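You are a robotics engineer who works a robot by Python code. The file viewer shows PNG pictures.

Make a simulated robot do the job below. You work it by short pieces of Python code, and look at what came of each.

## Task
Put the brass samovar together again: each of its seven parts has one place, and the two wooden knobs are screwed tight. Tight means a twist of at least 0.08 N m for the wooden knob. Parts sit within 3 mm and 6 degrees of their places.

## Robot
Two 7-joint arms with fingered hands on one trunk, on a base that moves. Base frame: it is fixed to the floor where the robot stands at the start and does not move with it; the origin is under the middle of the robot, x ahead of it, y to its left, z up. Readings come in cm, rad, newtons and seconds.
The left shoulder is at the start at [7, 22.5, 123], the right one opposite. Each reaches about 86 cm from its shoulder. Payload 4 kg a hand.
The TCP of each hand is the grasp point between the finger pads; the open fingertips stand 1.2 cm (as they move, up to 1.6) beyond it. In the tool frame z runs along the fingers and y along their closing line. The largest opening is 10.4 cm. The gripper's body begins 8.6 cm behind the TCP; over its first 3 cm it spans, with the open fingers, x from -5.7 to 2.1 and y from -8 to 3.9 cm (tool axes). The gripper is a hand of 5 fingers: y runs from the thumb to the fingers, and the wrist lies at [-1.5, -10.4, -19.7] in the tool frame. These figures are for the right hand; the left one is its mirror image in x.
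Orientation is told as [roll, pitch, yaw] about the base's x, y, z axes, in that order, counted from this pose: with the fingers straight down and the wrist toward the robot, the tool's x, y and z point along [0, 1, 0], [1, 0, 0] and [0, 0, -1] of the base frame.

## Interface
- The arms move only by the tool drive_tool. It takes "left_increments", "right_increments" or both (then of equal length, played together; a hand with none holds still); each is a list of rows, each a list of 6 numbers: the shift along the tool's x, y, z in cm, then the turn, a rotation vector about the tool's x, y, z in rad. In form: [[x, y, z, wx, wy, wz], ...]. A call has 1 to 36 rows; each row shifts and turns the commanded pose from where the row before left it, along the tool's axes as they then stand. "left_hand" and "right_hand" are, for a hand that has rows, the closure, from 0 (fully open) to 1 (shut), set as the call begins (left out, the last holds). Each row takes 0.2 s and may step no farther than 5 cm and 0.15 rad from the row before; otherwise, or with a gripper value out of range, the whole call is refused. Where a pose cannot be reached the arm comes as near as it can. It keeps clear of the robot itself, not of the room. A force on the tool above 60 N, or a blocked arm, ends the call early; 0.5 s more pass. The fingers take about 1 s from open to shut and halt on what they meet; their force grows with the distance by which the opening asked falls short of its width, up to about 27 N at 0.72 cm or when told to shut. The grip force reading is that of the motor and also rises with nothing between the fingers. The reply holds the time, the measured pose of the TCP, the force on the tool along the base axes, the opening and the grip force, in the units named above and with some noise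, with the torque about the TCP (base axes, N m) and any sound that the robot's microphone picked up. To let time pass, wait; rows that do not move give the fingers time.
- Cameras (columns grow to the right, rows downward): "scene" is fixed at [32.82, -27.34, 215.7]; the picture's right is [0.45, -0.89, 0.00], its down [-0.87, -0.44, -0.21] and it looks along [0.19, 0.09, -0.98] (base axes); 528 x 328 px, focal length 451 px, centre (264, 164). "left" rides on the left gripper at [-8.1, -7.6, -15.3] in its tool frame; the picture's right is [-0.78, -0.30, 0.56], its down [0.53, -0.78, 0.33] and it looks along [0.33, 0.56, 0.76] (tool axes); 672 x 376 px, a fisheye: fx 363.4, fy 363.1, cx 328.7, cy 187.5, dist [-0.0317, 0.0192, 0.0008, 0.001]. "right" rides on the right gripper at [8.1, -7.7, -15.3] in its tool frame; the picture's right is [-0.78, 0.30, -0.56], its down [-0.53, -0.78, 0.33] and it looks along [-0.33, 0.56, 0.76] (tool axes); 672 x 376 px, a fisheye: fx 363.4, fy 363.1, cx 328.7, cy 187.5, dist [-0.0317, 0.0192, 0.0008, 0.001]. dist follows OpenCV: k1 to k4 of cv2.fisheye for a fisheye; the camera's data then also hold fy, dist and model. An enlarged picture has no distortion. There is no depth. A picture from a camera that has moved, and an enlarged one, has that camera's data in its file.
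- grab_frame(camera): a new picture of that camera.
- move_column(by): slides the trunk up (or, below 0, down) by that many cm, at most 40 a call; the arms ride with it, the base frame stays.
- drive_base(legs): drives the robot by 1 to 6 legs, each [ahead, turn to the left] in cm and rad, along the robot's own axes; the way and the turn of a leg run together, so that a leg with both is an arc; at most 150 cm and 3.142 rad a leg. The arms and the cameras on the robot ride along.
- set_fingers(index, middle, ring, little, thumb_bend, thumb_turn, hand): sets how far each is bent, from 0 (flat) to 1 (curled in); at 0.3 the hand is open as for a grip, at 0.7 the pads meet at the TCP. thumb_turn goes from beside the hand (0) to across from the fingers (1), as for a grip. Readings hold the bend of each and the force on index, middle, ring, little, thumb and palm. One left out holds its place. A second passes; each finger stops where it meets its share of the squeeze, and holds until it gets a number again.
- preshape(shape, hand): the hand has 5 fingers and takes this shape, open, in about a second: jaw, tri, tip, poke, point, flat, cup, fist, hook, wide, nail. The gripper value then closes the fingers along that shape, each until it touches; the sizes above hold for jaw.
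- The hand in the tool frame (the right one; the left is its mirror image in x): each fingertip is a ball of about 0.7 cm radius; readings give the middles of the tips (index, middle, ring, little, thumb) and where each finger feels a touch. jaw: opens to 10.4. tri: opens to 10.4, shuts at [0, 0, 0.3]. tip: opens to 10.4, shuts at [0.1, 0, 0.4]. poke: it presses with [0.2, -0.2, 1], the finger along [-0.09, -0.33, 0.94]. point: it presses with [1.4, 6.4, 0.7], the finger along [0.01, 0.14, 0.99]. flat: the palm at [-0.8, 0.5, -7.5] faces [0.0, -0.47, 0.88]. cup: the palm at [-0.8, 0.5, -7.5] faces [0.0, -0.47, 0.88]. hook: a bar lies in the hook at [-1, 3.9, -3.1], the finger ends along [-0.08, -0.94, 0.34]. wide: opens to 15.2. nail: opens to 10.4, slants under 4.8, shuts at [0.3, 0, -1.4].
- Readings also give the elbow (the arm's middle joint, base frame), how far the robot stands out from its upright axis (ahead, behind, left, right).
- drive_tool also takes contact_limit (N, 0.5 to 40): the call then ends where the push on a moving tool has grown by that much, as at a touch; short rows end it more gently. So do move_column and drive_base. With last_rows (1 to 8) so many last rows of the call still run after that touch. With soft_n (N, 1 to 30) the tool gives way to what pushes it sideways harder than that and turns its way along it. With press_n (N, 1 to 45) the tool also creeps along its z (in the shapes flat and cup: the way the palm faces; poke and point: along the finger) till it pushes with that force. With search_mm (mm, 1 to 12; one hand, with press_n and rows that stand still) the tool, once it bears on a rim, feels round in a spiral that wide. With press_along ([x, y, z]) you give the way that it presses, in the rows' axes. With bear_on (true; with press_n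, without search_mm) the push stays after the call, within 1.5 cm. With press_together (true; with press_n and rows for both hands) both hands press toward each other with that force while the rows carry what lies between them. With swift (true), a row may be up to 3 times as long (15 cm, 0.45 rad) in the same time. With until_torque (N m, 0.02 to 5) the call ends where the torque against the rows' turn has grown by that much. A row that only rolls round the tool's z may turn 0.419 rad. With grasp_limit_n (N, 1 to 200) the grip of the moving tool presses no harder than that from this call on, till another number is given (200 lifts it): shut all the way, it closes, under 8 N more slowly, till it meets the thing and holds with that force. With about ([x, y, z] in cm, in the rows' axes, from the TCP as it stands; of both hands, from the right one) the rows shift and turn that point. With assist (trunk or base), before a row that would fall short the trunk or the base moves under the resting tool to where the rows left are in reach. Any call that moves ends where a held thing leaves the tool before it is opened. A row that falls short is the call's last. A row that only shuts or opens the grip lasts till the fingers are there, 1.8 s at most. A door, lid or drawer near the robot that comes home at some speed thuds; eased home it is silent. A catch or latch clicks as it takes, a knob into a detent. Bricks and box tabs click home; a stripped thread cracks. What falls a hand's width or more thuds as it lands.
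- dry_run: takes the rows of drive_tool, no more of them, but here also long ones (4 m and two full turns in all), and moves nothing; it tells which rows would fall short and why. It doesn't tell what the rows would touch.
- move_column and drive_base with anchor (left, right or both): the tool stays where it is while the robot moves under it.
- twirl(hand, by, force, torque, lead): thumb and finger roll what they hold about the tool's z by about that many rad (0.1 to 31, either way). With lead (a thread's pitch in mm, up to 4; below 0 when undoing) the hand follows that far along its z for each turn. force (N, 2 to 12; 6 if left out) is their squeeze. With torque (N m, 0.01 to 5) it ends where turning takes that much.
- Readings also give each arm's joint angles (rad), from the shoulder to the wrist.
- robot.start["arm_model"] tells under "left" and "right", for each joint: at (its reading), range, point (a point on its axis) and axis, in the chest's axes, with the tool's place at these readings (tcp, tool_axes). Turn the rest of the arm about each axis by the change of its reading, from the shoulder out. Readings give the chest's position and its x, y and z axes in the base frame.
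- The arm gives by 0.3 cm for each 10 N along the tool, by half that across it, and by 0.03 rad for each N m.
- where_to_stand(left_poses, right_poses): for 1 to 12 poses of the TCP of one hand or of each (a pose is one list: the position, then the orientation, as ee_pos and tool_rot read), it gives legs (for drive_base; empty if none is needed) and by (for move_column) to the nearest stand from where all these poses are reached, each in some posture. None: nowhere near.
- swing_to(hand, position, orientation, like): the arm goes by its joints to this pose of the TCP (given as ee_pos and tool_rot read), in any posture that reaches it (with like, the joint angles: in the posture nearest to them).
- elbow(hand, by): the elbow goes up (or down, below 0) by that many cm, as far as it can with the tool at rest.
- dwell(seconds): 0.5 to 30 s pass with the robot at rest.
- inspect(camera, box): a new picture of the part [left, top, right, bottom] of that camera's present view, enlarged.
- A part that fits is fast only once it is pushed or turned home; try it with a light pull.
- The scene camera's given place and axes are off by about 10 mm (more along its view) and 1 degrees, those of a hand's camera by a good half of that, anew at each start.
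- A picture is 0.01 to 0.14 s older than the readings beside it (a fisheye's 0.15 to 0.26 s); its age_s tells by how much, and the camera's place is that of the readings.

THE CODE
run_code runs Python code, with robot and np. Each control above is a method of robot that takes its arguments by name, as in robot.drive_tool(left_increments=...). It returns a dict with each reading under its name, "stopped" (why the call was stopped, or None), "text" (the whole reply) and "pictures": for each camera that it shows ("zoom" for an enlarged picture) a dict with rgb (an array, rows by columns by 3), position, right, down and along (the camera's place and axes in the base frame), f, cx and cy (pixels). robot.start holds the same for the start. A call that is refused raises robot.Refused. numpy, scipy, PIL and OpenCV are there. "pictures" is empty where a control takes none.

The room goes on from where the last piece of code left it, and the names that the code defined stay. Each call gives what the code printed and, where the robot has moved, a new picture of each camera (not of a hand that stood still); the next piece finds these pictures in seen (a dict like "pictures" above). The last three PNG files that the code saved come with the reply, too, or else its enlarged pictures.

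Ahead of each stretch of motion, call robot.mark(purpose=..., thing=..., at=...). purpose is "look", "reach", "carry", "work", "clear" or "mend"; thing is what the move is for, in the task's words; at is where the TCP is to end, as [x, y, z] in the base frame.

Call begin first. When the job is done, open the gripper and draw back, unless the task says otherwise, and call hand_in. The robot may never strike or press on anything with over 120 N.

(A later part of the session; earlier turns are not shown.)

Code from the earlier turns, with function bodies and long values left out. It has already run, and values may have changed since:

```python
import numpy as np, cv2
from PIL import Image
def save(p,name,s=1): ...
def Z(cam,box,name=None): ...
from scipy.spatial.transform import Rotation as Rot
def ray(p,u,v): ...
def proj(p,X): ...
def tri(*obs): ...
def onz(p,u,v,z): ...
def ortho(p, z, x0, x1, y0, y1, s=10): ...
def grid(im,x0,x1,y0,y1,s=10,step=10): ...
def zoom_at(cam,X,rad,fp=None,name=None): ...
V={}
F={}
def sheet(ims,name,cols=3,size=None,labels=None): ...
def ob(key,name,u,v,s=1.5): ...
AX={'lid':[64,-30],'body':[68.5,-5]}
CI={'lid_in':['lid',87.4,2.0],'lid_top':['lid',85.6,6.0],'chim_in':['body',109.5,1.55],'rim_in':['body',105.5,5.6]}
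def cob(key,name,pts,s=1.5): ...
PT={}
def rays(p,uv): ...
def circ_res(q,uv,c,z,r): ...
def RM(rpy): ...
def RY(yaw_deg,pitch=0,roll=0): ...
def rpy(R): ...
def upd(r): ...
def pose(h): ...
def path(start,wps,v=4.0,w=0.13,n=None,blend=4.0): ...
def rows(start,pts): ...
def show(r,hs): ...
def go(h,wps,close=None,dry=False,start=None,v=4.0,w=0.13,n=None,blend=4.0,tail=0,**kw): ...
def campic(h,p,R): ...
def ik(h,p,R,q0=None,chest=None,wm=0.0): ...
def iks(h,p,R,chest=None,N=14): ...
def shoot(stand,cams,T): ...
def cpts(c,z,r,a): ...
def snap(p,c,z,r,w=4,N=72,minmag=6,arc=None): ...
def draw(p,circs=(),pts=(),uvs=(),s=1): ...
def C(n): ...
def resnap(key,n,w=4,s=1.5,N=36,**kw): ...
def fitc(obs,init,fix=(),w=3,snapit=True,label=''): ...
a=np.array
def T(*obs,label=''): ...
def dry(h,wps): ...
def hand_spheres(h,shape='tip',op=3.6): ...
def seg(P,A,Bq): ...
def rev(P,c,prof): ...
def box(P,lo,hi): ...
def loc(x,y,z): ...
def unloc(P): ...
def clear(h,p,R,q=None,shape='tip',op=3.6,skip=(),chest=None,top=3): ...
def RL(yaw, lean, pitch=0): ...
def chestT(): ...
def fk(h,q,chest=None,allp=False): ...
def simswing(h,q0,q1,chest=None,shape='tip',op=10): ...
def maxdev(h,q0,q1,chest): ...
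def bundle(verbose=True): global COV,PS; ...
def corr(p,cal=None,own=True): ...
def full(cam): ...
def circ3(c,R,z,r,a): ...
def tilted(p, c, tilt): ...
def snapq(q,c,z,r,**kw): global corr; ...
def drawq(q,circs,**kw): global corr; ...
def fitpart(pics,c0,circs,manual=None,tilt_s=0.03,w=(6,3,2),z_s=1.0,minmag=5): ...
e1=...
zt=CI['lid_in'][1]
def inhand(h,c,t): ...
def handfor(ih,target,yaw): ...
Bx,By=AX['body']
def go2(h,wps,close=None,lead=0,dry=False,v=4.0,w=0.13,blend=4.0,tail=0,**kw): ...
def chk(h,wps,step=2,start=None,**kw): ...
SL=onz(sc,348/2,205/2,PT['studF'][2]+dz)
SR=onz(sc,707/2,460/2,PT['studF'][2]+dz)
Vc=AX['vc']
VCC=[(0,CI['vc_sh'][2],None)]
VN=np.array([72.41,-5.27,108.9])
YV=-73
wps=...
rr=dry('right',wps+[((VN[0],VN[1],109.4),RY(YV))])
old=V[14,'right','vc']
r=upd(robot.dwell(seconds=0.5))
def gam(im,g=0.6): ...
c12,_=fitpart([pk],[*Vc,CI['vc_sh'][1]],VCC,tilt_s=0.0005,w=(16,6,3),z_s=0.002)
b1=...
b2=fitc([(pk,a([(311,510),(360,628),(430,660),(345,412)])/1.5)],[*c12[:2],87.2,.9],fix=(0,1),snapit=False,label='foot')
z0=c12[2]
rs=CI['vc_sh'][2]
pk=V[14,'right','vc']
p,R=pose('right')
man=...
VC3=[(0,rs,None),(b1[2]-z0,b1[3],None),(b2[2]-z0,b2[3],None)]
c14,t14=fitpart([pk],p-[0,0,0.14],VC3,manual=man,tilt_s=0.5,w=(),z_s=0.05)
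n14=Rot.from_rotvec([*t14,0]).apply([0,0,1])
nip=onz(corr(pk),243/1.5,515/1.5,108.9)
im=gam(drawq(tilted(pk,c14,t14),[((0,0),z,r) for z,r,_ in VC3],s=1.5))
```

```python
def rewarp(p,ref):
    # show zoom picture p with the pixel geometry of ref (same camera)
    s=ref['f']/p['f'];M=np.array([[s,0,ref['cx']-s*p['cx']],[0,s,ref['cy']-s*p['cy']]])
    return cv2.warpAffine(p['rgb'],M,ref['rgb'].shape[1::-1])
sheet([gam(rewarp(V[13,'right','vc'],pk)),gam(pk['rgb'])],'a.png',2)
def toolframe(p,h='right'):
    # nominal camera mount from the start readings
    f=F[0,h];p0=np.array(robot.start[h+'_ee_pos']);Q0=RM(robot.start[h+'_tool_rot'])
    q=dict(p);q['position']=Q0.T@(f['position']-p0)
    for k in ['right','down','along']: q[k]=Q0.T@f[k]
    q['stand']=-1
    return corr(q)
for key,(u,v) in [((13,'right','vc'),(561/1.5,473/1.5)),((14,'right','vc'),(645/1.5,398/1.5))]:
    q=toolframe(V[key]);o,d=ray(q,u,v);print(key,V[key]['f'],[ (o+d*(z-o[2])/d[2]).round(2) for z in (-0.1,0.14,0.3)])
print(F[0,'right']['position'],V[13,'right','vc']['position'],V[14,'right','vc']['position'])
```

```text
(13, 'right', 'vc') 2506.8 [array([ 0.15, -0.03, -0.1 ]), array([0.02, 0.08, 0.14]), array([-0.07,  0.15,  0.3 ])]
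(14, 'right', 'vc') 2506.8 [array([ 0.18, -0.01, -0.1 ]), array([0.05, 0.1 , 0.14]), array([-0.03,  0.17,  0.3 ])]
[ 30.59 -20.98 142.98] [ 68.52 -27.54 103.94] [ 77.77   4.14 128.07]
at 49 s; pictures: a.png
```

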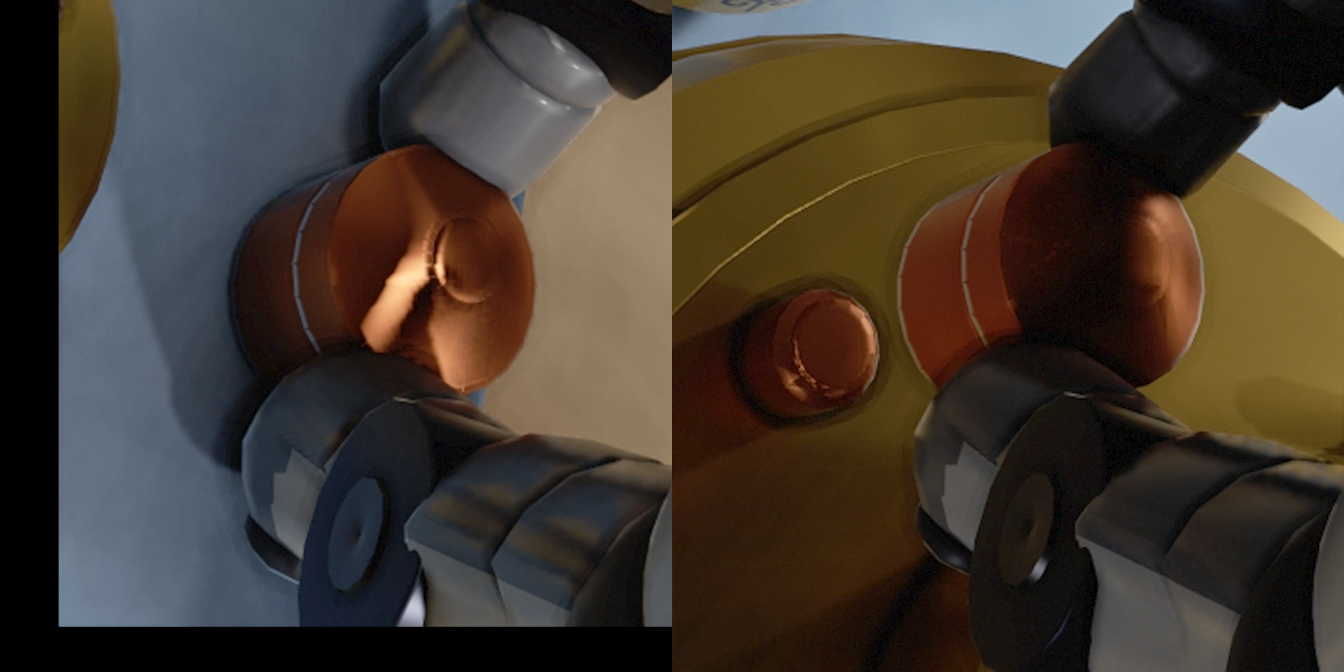

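```python
for key,pp_,rr_ in [((0,'right','lid'),robot.start['right_ee_pos'],np.degrees(robot.start['right_tool_rot'])),((5,'right','lid'),[62.57,-29.65,101.99],[.11,.17,13.92]),((6,'right','lid'),[63.1,-29.29,89.34],[-.29,.11,26.13]),((8,'right','lid'),[66.25,-14.32,115.82],[-.29,-.23,-62.22]),((9,'right','lid'),[67.56,-4.97,113.96],[1.43,-.11,-67.9]),((12,'right','vc'),[74.01,-37.31,88.42],[-.06,.06,-13.81]),((13,'right','vc'),[73.97,-37.15,88.76],[-.06,.06,-13.92]),((14,'right','vc'),[72.21,-5.46,112.83],[.29,.06,-72.77])]:
    Q=RM(np.radians(rr_));print(key,Q.T@(V[key]['position']-pp_),Q.T@V[key]['along'],Q.T@V[key]['right'])
MOUNT={}
for h in ('left','right'):
    f=F[0,h];p0=np.array(robot.start[h+'_ee_pos']);Q0=RM(robot.start[h+'_tool_rot'])
    MOUNT[h]=(Q0.T@(f['position']-p0),Q0.T@np.stack([f['right'],f['down'],f['along']],1))
def tcp_of(pic):
    h=pic['cam'];Rc=np.stack([pic['right'],pic['down'],pic['along']],1);U,_,Vt=np.linalg.svd(Rc@MOUNT[h][1].T);Q=U@Vt
    return pic['position']-Q@MOUNT[h][0],Q
LP=(e1[2]-zt,e1[3])
cl,tl=fitpart([V[14,'right','lid']],[Bx+.15,By-.1,110.05],[(LP[0],LP[1],(-10,150))],tilt_s=0.002,w=(8,4,2))
Image.fromarray(gam(drawq(tilted(V[14,'right','lid'],cl,tl),[((0,0),*LP),((0,0),-0.2,2.62),((0,0),1.0,1.68)],s=1.5))).save('a.png')
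dn=PT['vent'][2]-CI['lid_in'][1];ds=PT['studF'][2]/2+PT['studN'][2]/2-CI['lid_in'][1]
nip=onz(corr(pk),243/1.5,515/1.5,cl[2]+dn);stl=onz(corr(V[14,'right','lid']),215,607,cl[2]+ds)
print('nipple',nip,np.linalg.norm(nip[:2]-cl[:2]),'stud',stl,np.linalg.norm(stl[:2]-cl[:2]))
pt_,Qt=tcp_of(pk);sh=pt_+Qt@[0.05,0.10,0.14];foot=sh-1.4*n14;print('tcp by picture',pt_,'shoulder',sh,'foot',foot,'to go',nip-foot)
```

```text
(0, 'right', 'lid') [  8.005  -7.551 -15.168] [-0.333  0.555  0.763] [-0.776  0.298 -0.556]
(5, 'right', 'lid') [  7.986  -7.541 -15.222] [-0.334  0.556  0.762] [-0.777  0.296 -0.556]
(6, 'right', 'lid') [  8.045  -7.618 -15.236] [-0.332  0.556  0.762] [-0.777  0.296 -0.556]
(8, 'right', 'lid') [  8.154  -7.539 -15.252] [-0.334  0.555  0.762] [-0.776  0.297 -0.557]
(9, 'right', 'lid') [  8.059  -7.594 -15.408] [-0.332  0.556  0.762] [-0.778  0.296 -0.555]
(12, 'right', 'vc') [  7.984  -7.605 -15.33 ] [-0.333  0.556  0.761] [-0.778  0.294 -0.555]
(13, 'right', 'vc') [  8.001  -7.618 -15.18 ] [-0.333  0.557  0.761] [-0.776  0.297 -0.556]
(14, 'right', 'vc') [  8.231  -7.538 -15.191] [-0.334  0.555  0.762] [-0.776  0.296 -0.556]
part at [ 67.848  -4.727 110.156] tilt deg [0.022 0.018] rms 0.92 n 32 sd [0.042 0.037 0.162] [0.118 0.117]
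nipple [ 72.645  -5.336 109.01 ] 4.835244484868224 stud [ 68.599   0.055 109.266] 4.840161324881539
tcp by picture [ 72.424  -5.423 112.868] shoulder [ 72.502  -5.504 112.728] foot [ 72.462  -5.44  111.33 ] to go [ 0.183  0.103 -2.32 ]
at 49 s; pictures: a.png
```

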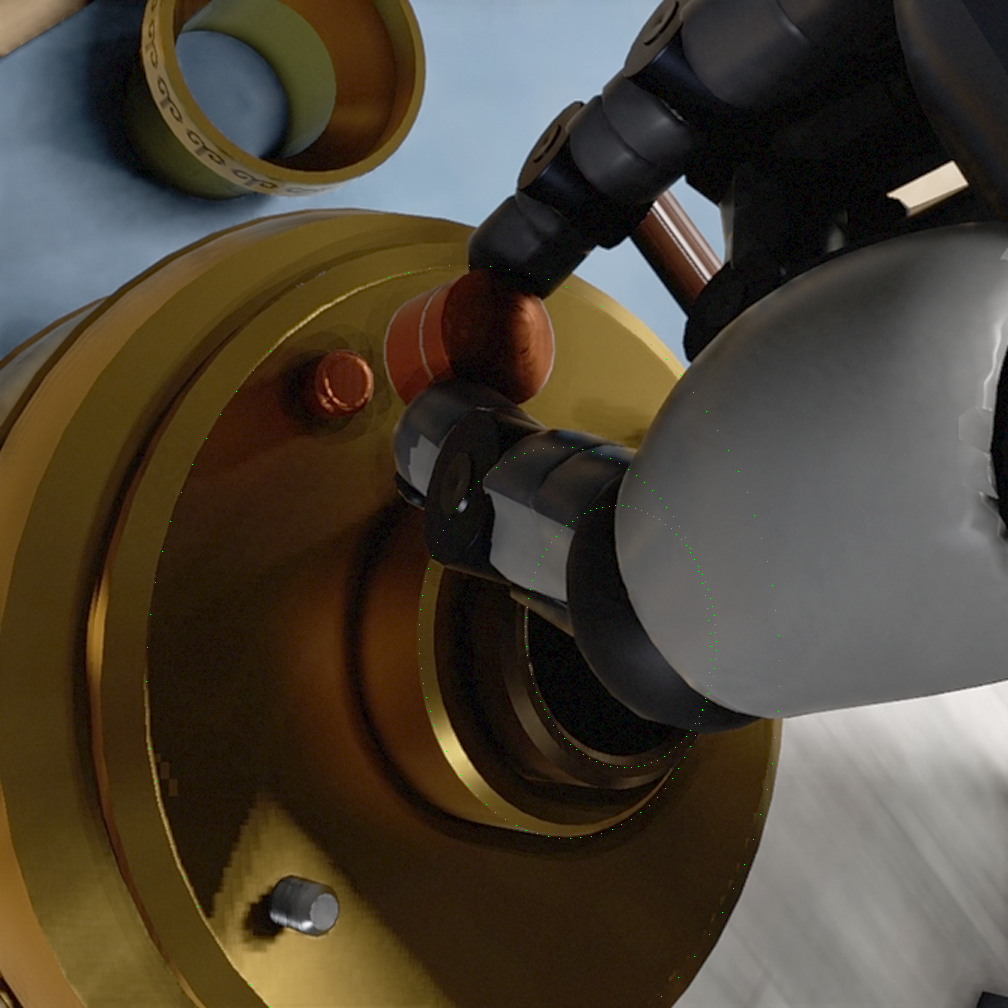

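```python
p,R=pose('right');d=np.array([0.15,0.09,0])
pts=[(p+d+[0,0,-0.5],R),(p+d+[0,0,-1.0],R),(p+d+[0,0,-1.5],R)]+[(p+d+[0,0,-1.5-0.25*k],R) for k in range(1,9)]
r=upd(robot.drive_tool(right_increments=rows((p,R),pts),contact_limit=2.5));show(r,['right']);print(r['right_fingertips'],r['right_touch'])
p,R=pose('right')
shoot(15,['right'],{'vc':(p-[0,0,.6],2.3),'lid':((Bx+1,By,109),7)})
cl,tl=fitpart([V[15,'right','lid']],[Bx+.15,By-.1,110.05],[(LP[0],LP[1],(-10,150))],tilt_s=0.002,w=(8,4,2),z_s=0.05)
pt_,Qt=tcp_of(V[15,'right','vc']);print('shoulder',pt_+Qt@[0.05,0.10,0.14],'lid',cl)
sheet([gam(V[15,'right',k]['rgb']) for k in ['vc','lid']],'a.png',2)
```

```text
t 51.7 stopped: stopped in row 11 (right hand): the force on the tool changed by as much as was asked; the commanded pose now lies on the row's line, as far along as the tool got
right pos [72.41, -5.3, 109.55] rot [  0.4    0.11 -72.82] F [-1.3, -0.8, 0.7] M [-0.04, -0.01, 0.03] open 1.27 grip 6.0 ff [6.3, 0.1, 0.0, 0.0, 5.9, 0.0]
   q [1.822, -0.251, -1.791, 0.942, -1.737, 1.868, -0.986] elbow [48.36, -19.92, 131.42] chest z 123.53
  > right joints allow a turn about the tool's z of: [0.175, -1.92]
  > stopped in row 11 (right hand): the force on the tool changed by as much as was asked; the commanded pose now lies on the row's line, as far along as the tool got
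[[0.19, 1.33, 0.41], [-0.89, -0.17, -5.8], [-2.53, -0.38, -6.67], [-3.63, -0.51, -7.14], [0.11, -1.42, 0.3]] [[0.16, 0.94, 0.4], None, None, None, [0.13, -0.92, 0.31]]
[(15, 'right', 'vc'), (15, 'right', 'lid')]
part at [ 67.707  -4.76  110.057] tilt deg [0.021 0.015] rms 0.71 n 33 sd [0.016 0.016 0.047] [0.117 0.115]
shoulder [ 72.523  -5.473 109.53 ] lid [ 67.707  -4.76  110.057]
at 52 s; pictures: scene, right, a.png
```

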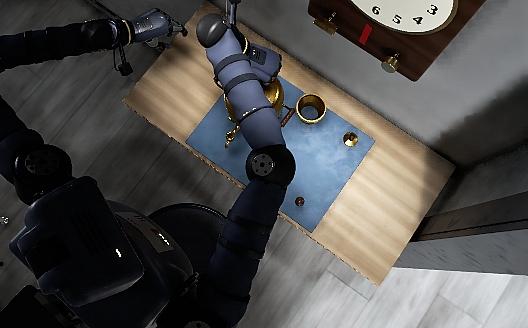

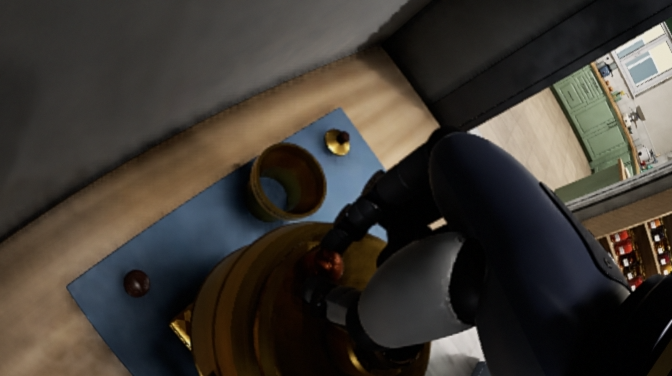

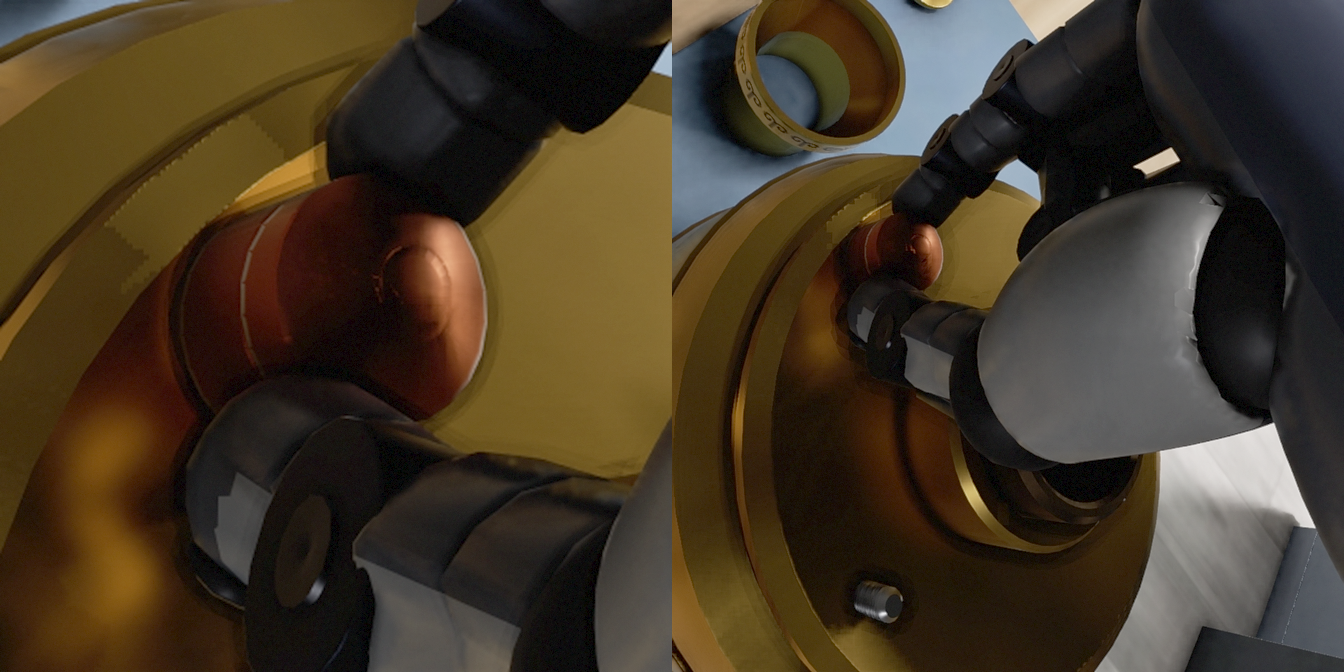

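```python
p,R=pose('right');K1=AX['knob1']
wps=[(p+[0,0,6],RY(-72)),((65,-16,115),RY(-48)),((54,-26,106),RY(-16)),((K1[0],K1[1],95),RY(-7))]
go2('right',wps,dry=True,blend=3);chk('right',wps,op=2.8,skip=('table',),blend=3)
robot.mark(purpose='clear',thing='vent cap',at=(p+[0,0,6]).tolist())
r=go2('right',wps,close=0.735,lead=2,blend=3,tail=2)
shoot(16,['right','scene'],{'knob':((*K1,89),2.5),'lidtop':((Bx,By,109),7)})
sheet([gam(draw(V[16,'right','knob'],[C('k1_top')]))],'a.png',2);save(V[16,'scene','lidtop'],'b.png',2)
```

```text
14 rows: every row is in reach
   [ 72.4  -5.3 110.9] [(1.3, 'chimney', 'thumb'), (2.3, 'body', 'finger')]
   [ 71.2  -7.1 115.3] [(3.8, 'chimney', 'thumb'), (6.7, 'body', 'finger')]
   [ 66.7 -13.5 115.1] [(6.1, 'chimney', 'thumb'), (6.7, 'body', 'thumb')]
   [ 61.9 -18.8 112.4] [(7.5, 'hR', 'thumb'), (8.9, 'body', 'thumb')]
   [ 56.8 -23.4 108.3] [(9.5, 'hR', 'finger'), (13.5, 'body', 'finger')]
   [ 53.1 -26.7 102.6] [(12.1, 'hR', 'finger'), (16.0, 'body', 'finger')]
   [ 51.5 -27.9  96.3] [(13.7, 'hR', 'finger'), (17.3, 'body', 'finger')]
t 56.2 stopped: None
right pos [51.29, -28.29, 95.01] rot [ 0.06  0.06 -7.22] F [-0.7, 0.2, -0.4] M [-0.01, 0.02, 0.01] open 2.76 grip 0.1 ff [0.0, 0.1, 0.1, 0.1, 0.0, 0.0]
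   q [1.684, 1.073, -2.073, 2.414, -2.524, 1.155, -1.607] elbow [27.32, -54.63, 124.31] chest z 123.51
  > right joints allow a turn about the tool's z of: [5.236, -0.873]
  > heard: snap
[(16, 'right', 'knob'), (16, 'scene', 'knob'), (16, 'scene', 'lidtop')]
at 56 s; pictures: scene, right, a.png, b.png
```

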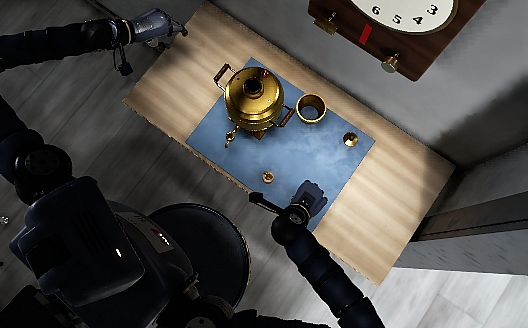

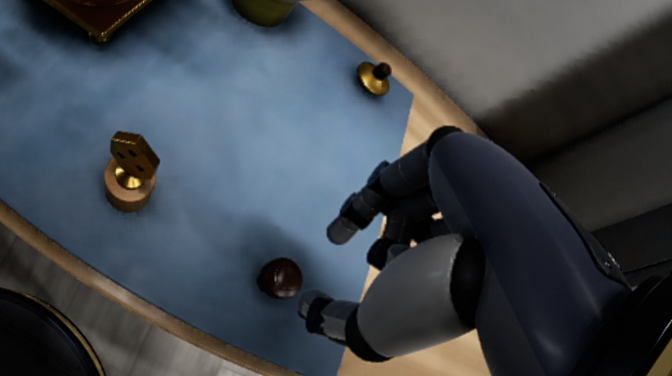

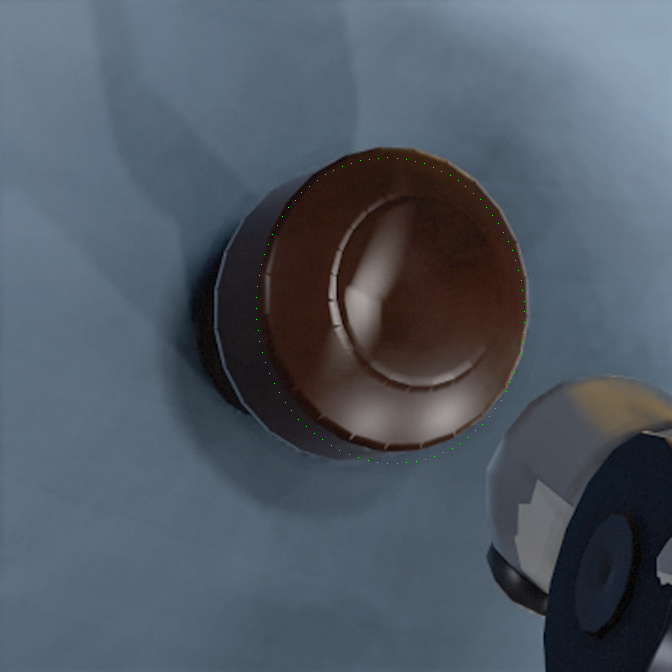

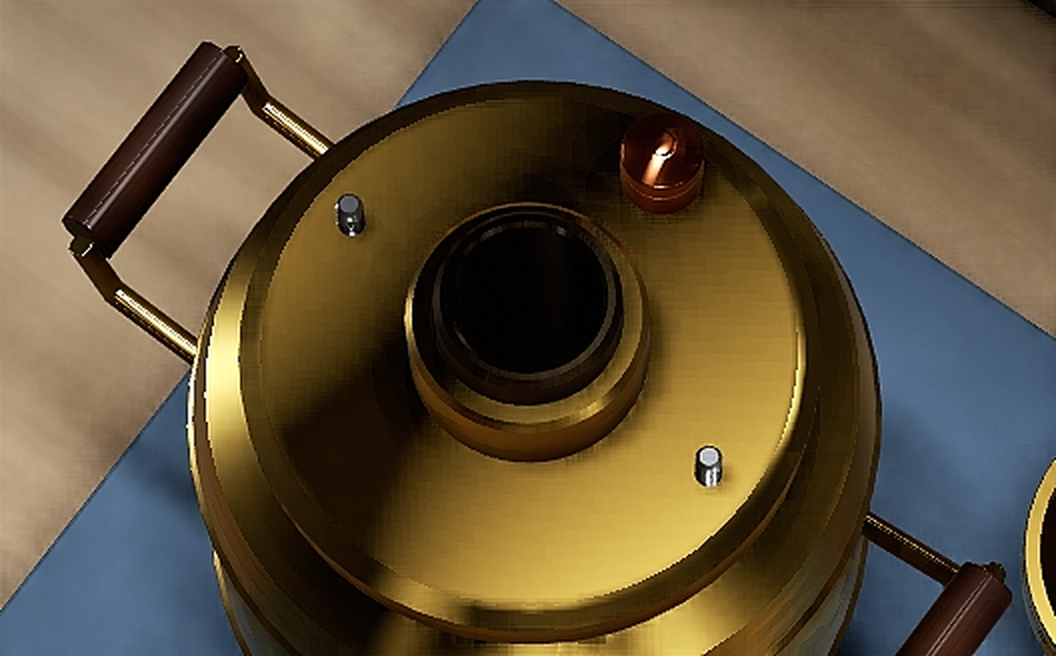

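```python
zv=zoom_at('scene',(72.4,-5.3,109),1);V[16,'scene','vc']=zv
sc=corr(V[16,'scene','lidtop'])
SL=onz(sc,349/2,203/2,109.15);SR=onz(sc,709.5/2,456.5/2,109.15);print(SL,SR,(SL+SR)/2)
mid=(SL+SR)/2;dd=(SL-SR)/np.linalg.norm(SL-SR);VN2=mid+4.79*np.array([dd[1],-dd[0],0]);print('nipple by the studs',VN2)
im=gam(draw(zv,[(VN2[:2],108.1+1.46,0.885),(VN2[:2],108.15,0.9)],[[*VN2[:2],109.97]],s=6))
u,v=proj(corr(zv),np.array([*VN2[:2],109.2]))*6
Image.fromarray(im[int(v)-300:int(v)+300,int(u)-400:int(u)+400]).save('a.png')
pk=V[16,'right','knob']
kt=fitc([(pk,[(265,290),(390,148),(528,300),(400,450),(310,178),(490,410)])],[*K1,CI['k1_top'][1],1.3],fix=(2,),label='knob top edge')
kb=fitc([(pk,[(215,315),(250,415),(330,459),(245,215)])],[*kt[:2],89,1.3],fix=(0,1),snapit=False,label='band low')
kr=fitc([(pk,[(330,295),(415,390),(390,197),(360,365),(470,370)])],[*kt[:2],90.2,.8],fix=(0,1),snapit=False,label='top ring')
kf=fitc([(pk,[(197,325),(215,380),(245,411)])],[*kt[:2],87.16,.8],fix=(0,1,2),snapit=False,label='foot')
fitc([(V[3,'left','knob2'],[(272,400),(310,418),(360,403),(382,365)])],[*AX['knob2'],87.16,.8],fix=(0,1),snapit=False,label='foot2')
print(tcp_of(pk)[0],pose('right')[0])
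```

```text
[ 68.361   0.123 109.15 ] [ 67.069  -9.425 109.15 ] [ 67.715  -4.651 109.15 ]
nipple by the studs [ 72.462  -5.294 109.15 ]
knob top edge [ 51.294 -28.126  89.878   1.29 ] rms 1.20 n 54
band low [ 51.294 -28.126  88.895   1.289] rms 0.96 n 4
top ring [ 51.294 -28.126  90.258   0.827] rms 0.20 n 5
code10:40: RuntimeWarning: invalid value encountered in divide
  p0=C(a);t=C(a+0.01)-C(a-0.01);t/=np.linalg.norm(t,axis=1)[:,None]
foot [ 51.294 -28.126  87.16    0.724] rms 2.93 n 3
foot2 [78.766 -0.158 87.46   0.859] rms 2.19 n 4
[ 51.289 -28.138  95.045] [ 51.29 -28.29  95.01]
at 56 s; pictures: a.png
```

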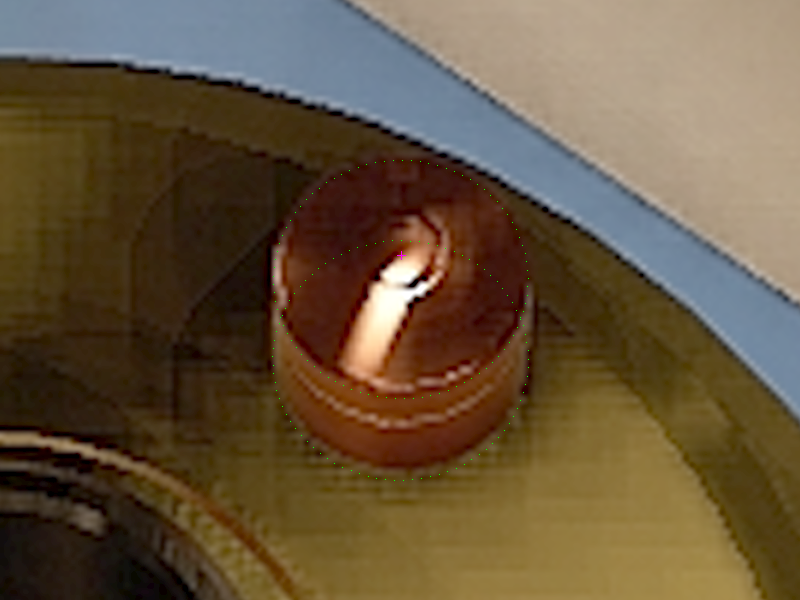

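```python
def rel(h,pic,want_tcp):
    """target in the readings' frame that brings the TCP of that picture to want_tcp"""
    return pose(h)[0]+np.array(want_tcp)-tcp_of(pic)[0]
Rg=RY(-7);g=rel('right',pk,np.array([kt[0],kt[1],89.85])-Rg@np.array([0.03,0.0,0]))
robot.mark(purpose='reach',thing='wooden knob',at=g.tolist())
r=go2('right',[(g,Rg)],close=0.61,v=1.3,tail=2);print(g,r['right_fingertips'])
shoot(17,['right'],{'knob':((*K1,89.3),2.5)})
pk=V[17,'right','knob'];KC=[(0,1.29,None),(-0.98,1.29,None),(0.38,0.827,None)]
def arc_to_cam(pic,c,half):
    a0=np.degrees(np.arctan2(*(pic['position']-c)[[1,0]]));return (a0-half,a0+half)
c,t=fitpart([pk],[kt[0],kt[1],89.88],[KC[0]],tilt_s=0.0005,w=(16,6,3),z_s=0.002)
pt_,Qt=tcp_of(pk);print('in hand',Qt.T@(c-pt_))
Image.fromarray(gam(drawq(tilted(pk,c,t),[((0,0),z,r) for z,r,_ in KC],s=1.5))).save('a.png')
```

```text
t 57.9 stopped: None
right pos [51.21, -28.1, 89.73] rot [ 0.06  0.06 -6.76] F [-0.5, 0.6, -1.3] M [0.02, 0.03, -0.01] open 3.94 grip 0.1 ff [0.0, 0.0, 0.0, 0.0, 0.0, 0.0]
   q [1.557, 1.028, -2.131, 2.34, -2.704, 1.103, -1.525] elbow [28.5, -54.17, 122.4] chest z 123.49
  > right joints allow a turn about the tool's z of: [5.236, -0.873]
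[ 51.291 -28.308  89.815] [[0.0, 2.62, 0.33], [-0.81, -0.49, -4.64], [-2.46, -0.6, -5.47], [-3.56, -0.75, -6.16], [-0.05, -2.86, 0.38]]
[(17, 'right', 'knob')]
part at [ 51.205 -28.259  89.88 ] tilt deg [-0.005  0.007] rms 1.33 n 38 sd [0.003 0.003 0.002] [0.029 0.03 ]
in hand [-0.081  0.098  0.123]
at 58 s; pictures: scene, right, a.png
```

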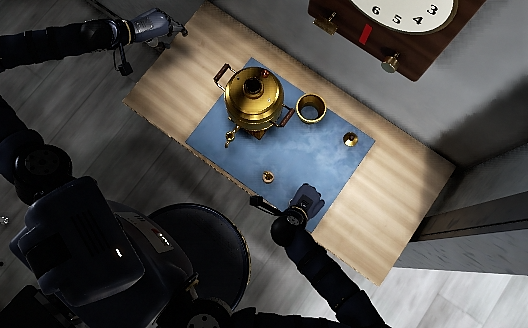

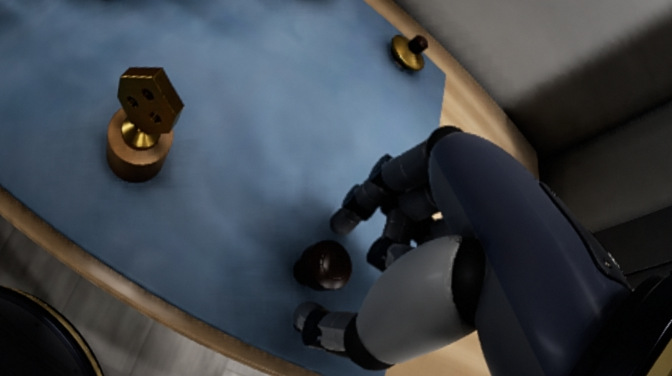

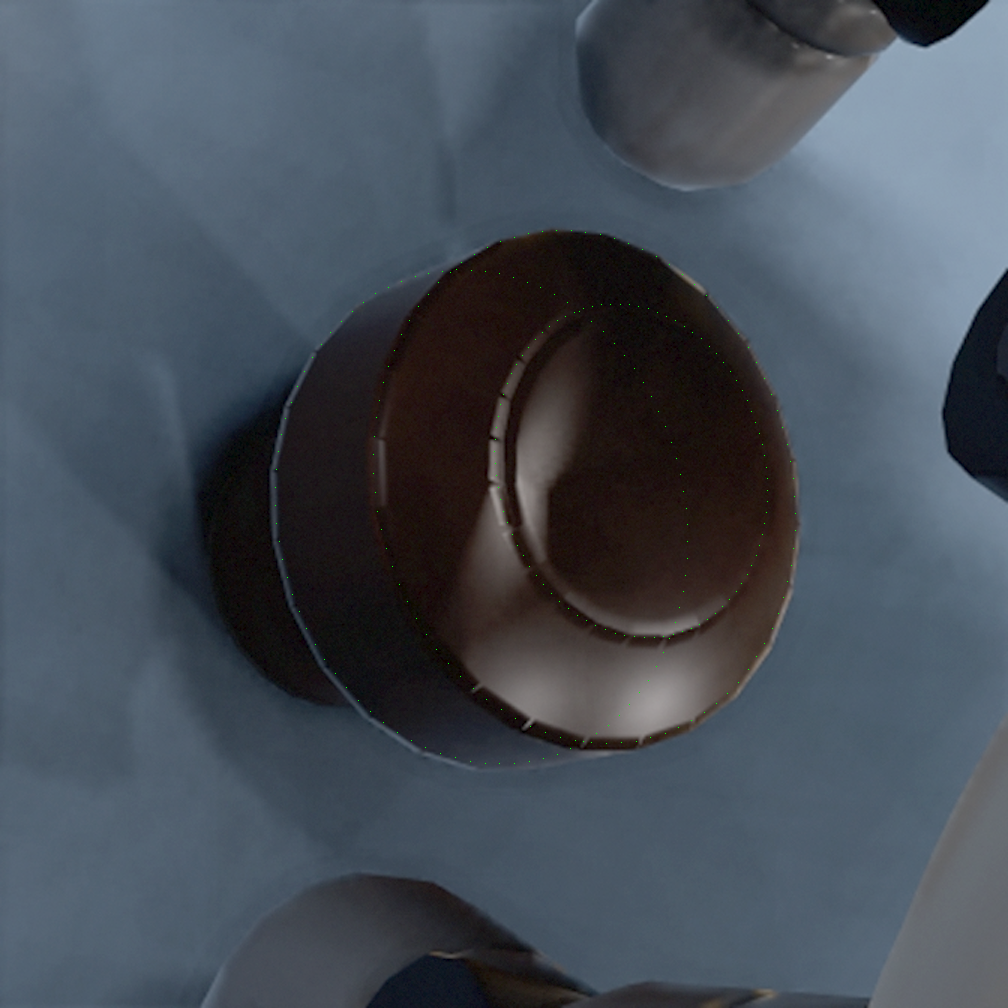

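```python
def fitknob(pk,c0,tilt_s=0.0005,z_s=0.3,w=(10,5,3),far=True):
    c0=np.array(c0,float)
    cs=[(0,1.3,None),(-0.98,1.3,arc_to_cam(pk,c0,75))]
    c,t=fitpart([pk],c0,cs,tilt_s=tilt_s,w=w,z_s=z_s)
    pt_,Qt=tcp_of(pk);ihp=Qt.T@(c-pt_);print('in hand',ihp,Qt.T@Rot.from_rotvec([*t,0]).apply([0,0,1]))
    return c,t,ihp
c,t,ihp=fitknob(pk,c)
r=upd(robot.drive_tool(right_increments=[[0,0,0.06,0,0,0]]+[[0]*6]*4,right_hand=1.0,grasp_limit_n=8));show(r,['right']);print(r['right_fingertips'],r['right_touch'])
shoot(18,['right'],{'knob':((*K1,89.3),2.5)})
pk=V[18,'right','knob'];c,t,ihp18=fitknob(pk,c)
Image.fromarray(gam(drawq(tilted(pk,c,t),[((0,0),z,r) for z,r,_ in KC],s=1.5))).save('a.png')
p,R=pose('right')
wps=[(p+[0,0,5],RY(-7)),((55,-23,108),RY(-7)),((64,-13,115),RY(-7)),((SR[0],SR[1]-0.3,115),RY(-7)),((SR[0],SR[1],114),RY(-7))]
dry('right',wps+[((SR[0],SR[1],110.5),RY(-7))]);chk('right',wps,op=2.6,skip=('table',),blend=3)
```

```text
part at [ 51.182 -28.241  89.895] tilt deg [-0.007 -0.006] rms 1.36 n 90 sd [0.006 0.008 0.015] [0.03  0.029]
in hand [-0.066  0.073  0.107] [ 0.001  0.    -1.   ]
t 59.9 stopped: None
right pos [51.27, -28.18, 89.67] rot [ 0.06  0.06 -6.76] F [0.7, -0.8, 0.6] M [-0.03, -0.03, -0.02] open 2.21 grip 8.3 ff [7.3, 0.0, 0.0, 0.1, 7.2, 0.0]
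   q [1.555, 1.028, -2.131, 2.339, -2.707, 1.103, -1.524] elbow [28.47, -53.94, 122.23] chest z 123.49
  > right joints allow a turn about the tool's z of: [5.236, -0.873]
[[-0.01, 1.7, 0.4], [-0.95, -0.3, -5.61], [-2.49, -0.66, -6.35], [-3.6, -0.66, -6.9], [0.04, -1.74, 0.28]] [[-0.01, 1.38, 0.39], None, None, None, [-0.02, -1.2, 0.3]]
[(18, 'right', 'knob')]
part at [ 51.272 -28.284  89.629] tilt deg [ 0.009 -0.   ] rms 1.45 n 41 sd [0.011 0.017 0.03 ] [0.031 0.029]
in hand [-0.24   0.286  0.33 ] [ 0.001 -0.    -1.   ]
every row is in reach
right fingertips at the last pose, as now bent (base frame): [[68.7, -9.6, 110.1], [66.5, -10.3, 116.1], [66.0, -11.8, 116.8], [65.9, -12.9, 117.4], [65.2, -9.2, 110.2]]
   [ 51.3 -28.2  90.9] [(14.8, 'hR', 'palm'), (17.2, 'crown', 'finger')]
   [ 51.9 -27.3  96.8] [(13.0, 'hR', 'finger'), (16.6, 'body', 'finger')]
   [ 53.7 -24.8 103.4] [(10.0, 'hR', 'finger'), (13.9, 'body', 'finger')]
   [ 56.4 -21.5 109. ] [(8.0, 'hR', 'finger'), (11.7, 'body', 'finger')]
   [ 60.7 -16.6 112.5] [(6.5, 'hR', 'finger'), (7.3, 'body', 'finger')]
   [ 65.3 -11.7 114.9] [(5.6, 'chimney', 'finger'), (6.3, 'body', 'finger')]
   [ 67.1  -9.4 114. ] [(3.5, 'chimney', 'finger'), (5.4, 'body', 'finger')]
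at 60 s; pictures: scene, right, a.png
```

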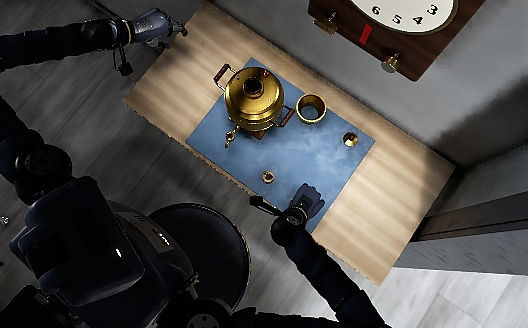

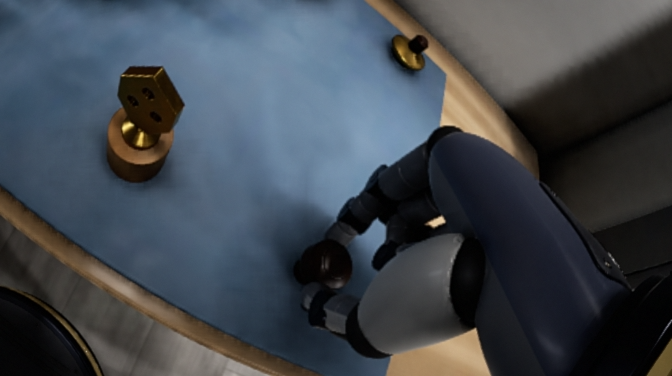

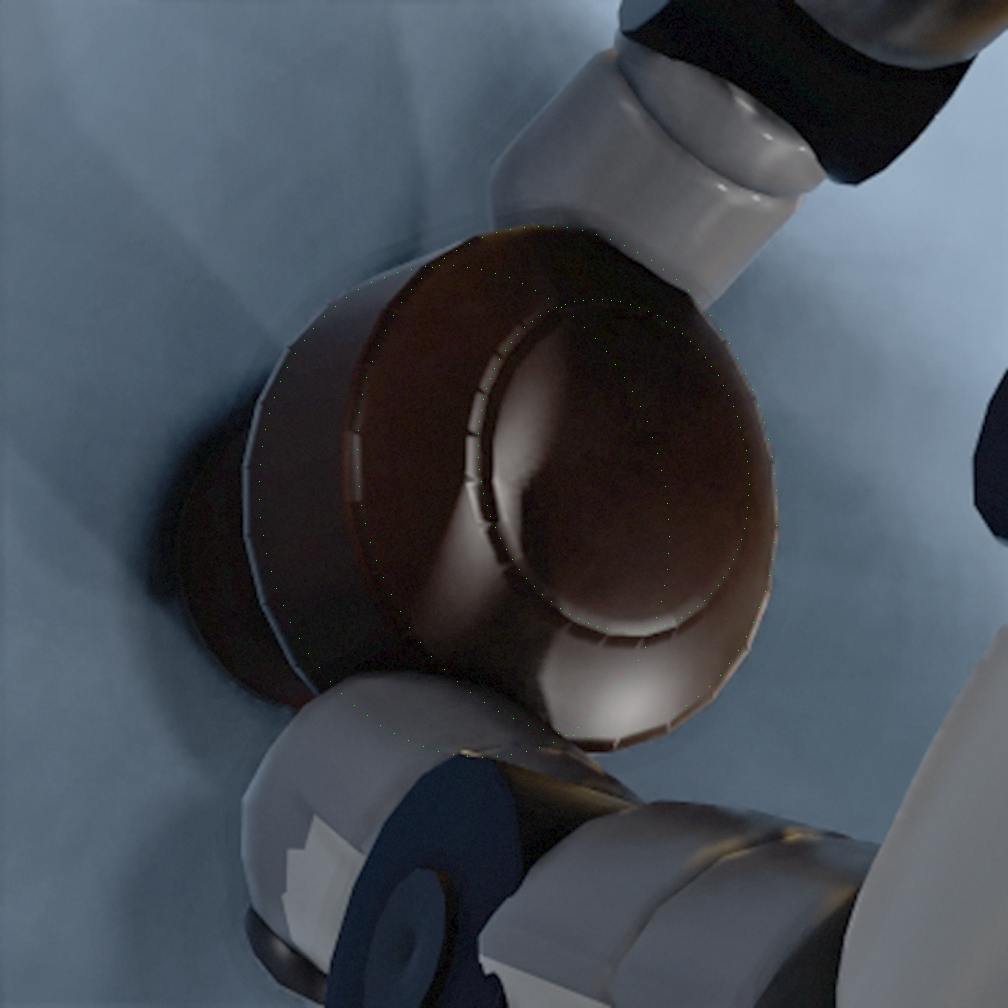

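```python
IHK=np.array([-0.02,0.085,-0.07])
tgt=np.array([SR[0],SR[1]-0.08,113.8])-RY(-7)@[IHK[0],IHK[1],0]
wps=[(p+[0,0,5],RY(-7)),((55,-23,108),RY(-7)),((63.5,-14,115),RY(-7)),(tgt+[0,-0.3,1.0],RY(-7)),(tgt,RY(-7))]
robot.mark(purpose='carry',thing='wooden knob',at=[67.05,-9.45,111.6])
r=go2('right',wps,v=3.3,blend=3,tail=2);print(r['right_fingertips'],r['right_touch'])
p,R=pose('right')
shoot(19,['right'],{'knob':(p-[0,0,2],3),'lid':((Bx,By-2,109),7.5)})
sheet([gam(draw(V[19,'right',k],[C('chim_in'),(AX['body'],108.05,5.8)],[SL,SR])) for k in ['knob','lid']],'a.png',2)
sheet([gam(rewarp(V[18,'right','knob'],V[19,'right','knob'])),gam(V[19,'right','knob']['rgb'])],'b.png',2)
```

```text
t 63.4 stopped: None
right pos [67.01, -9.57, 113.69] rot [ 0.06  0.23 -7.16] F [0.1, -0.3, -0.1] M [-0.01, -0.01, -0.02] open 2.21 grip 7.9 ff [7.0, 0.1, 0.1, 0.0, 7.1, 0.0]
   q [1.972, 0.311, -1.731, 1.761, -1.841, 1.34, -1.714] elbow [43.27, -37.67, 135.58] chest z 123.61
  > right joints allow a turn about the tool's z of: [1.92, -0.873]
[[-0.01, 1.7, 0.4], [-0.89, -0.24, -5.88], [-2.45, -0.52, -6.52], [-3.69, -0.59, -7.02], [0.04, -1.74, 0.28]] [[0.03, 1.26, 0.41], None, None, None, [0.05, -1.24, 0.36]]
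[(19, 'right', 'knob'), (19, 'right', 'lid')]
at 63 s; pictures: scene, right, a.png, b.png
```

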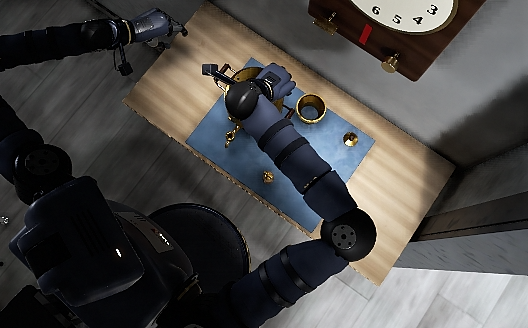

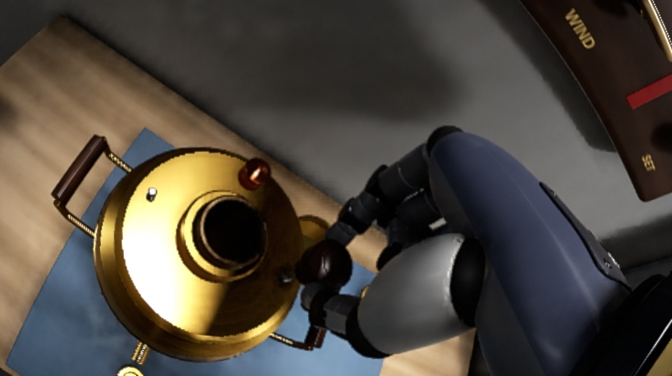

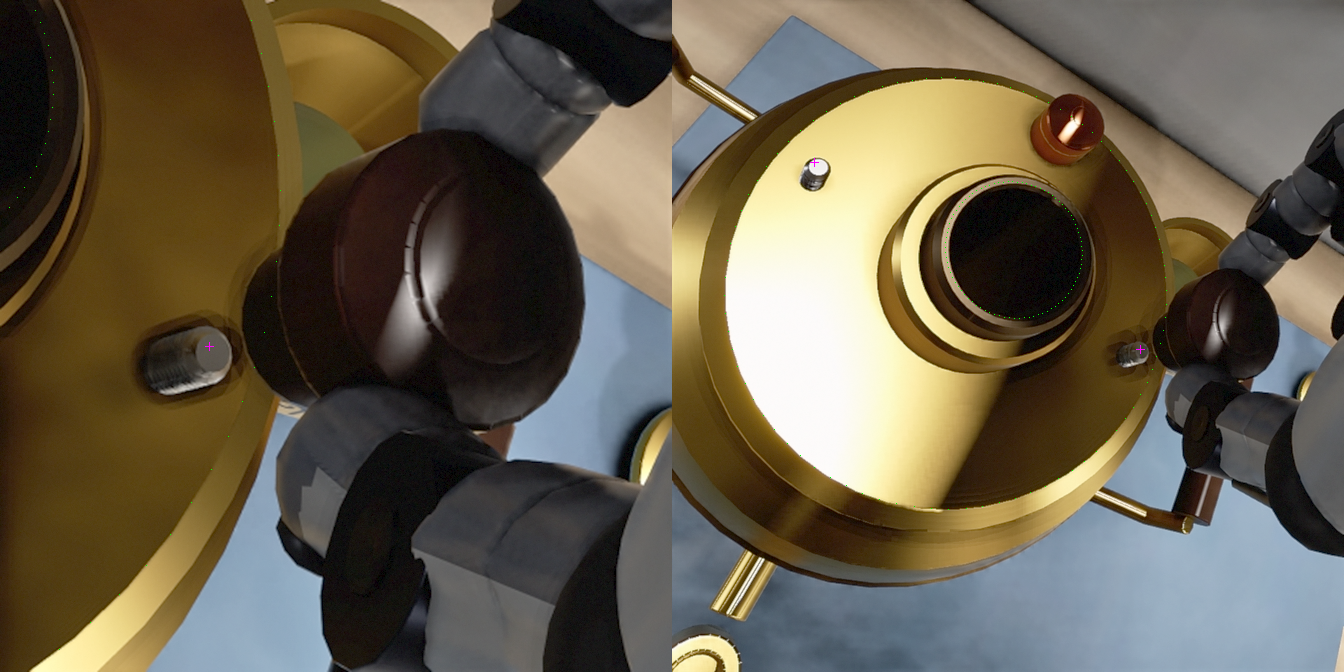

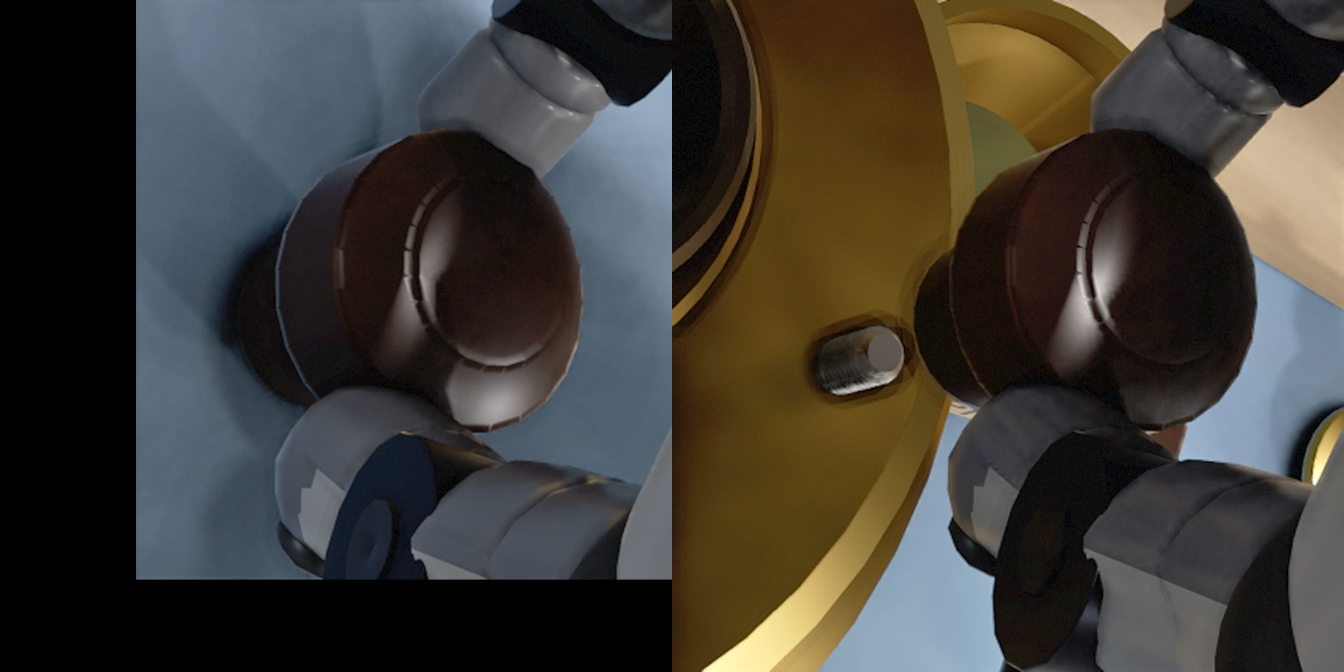

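```python
def lidfit(pic,arc=None,w=(8,4,2)):
    return fitpart([pic],[Bx+.05,By,110.05],[(LP[0],LP[1],arc)],tilt_s=0.001,w=w,z_s=0.3)[0]
cl=lidfit(V[19,'right','lid'],(-60,230))
pk=V[19,'right','knob']
sr=onz(corr(pk),213,351.5,cl[2]+ds);sl=onz(corr(V[19,'right','lid']),819-672,167,cl[2]+ds)
print(sr,sl,(sr+sl)/2,np.linalg.norm(sr-sl))
pt_,Qt=tcp_of(pk);foot=pt_+Qt@(IHK+[0,0,2.72]);print('tcp',pt_,'foot',foot,'to go',sr-foot)
Image.fromarray(gam(draw(pk,[(foot[:2],foot[2],0.8),((pt_+Qt@IHK)[:2],foot[2]+2.72,1.3),((pt_+Qt@IHK)[:2],foot[2]+1.74,1.3),(sr[:2],sr[2],.2),(sr[:2],sr[2]-1.05,.3)],s=1.5))).save('a.png')
```

```text
part at [ 67.676  -4.749 109.999] tilt deg [-0.002 -0.006] rms 0.30 n 48 sd [0.007 0.006 0.018] [0.056 0.057]
[ 67.05   -9.498 109.109] [ 68.31   -0.002 109.109] [ 67.68   -4.75  109.109] 9.579885732689075
tcp [ 66.953  -9.388 113.868] foot [ 67.032  -9.42  111.218] to go [ 0.019 -0.079 -2.108]
at 63 s; pictures: a.png
```

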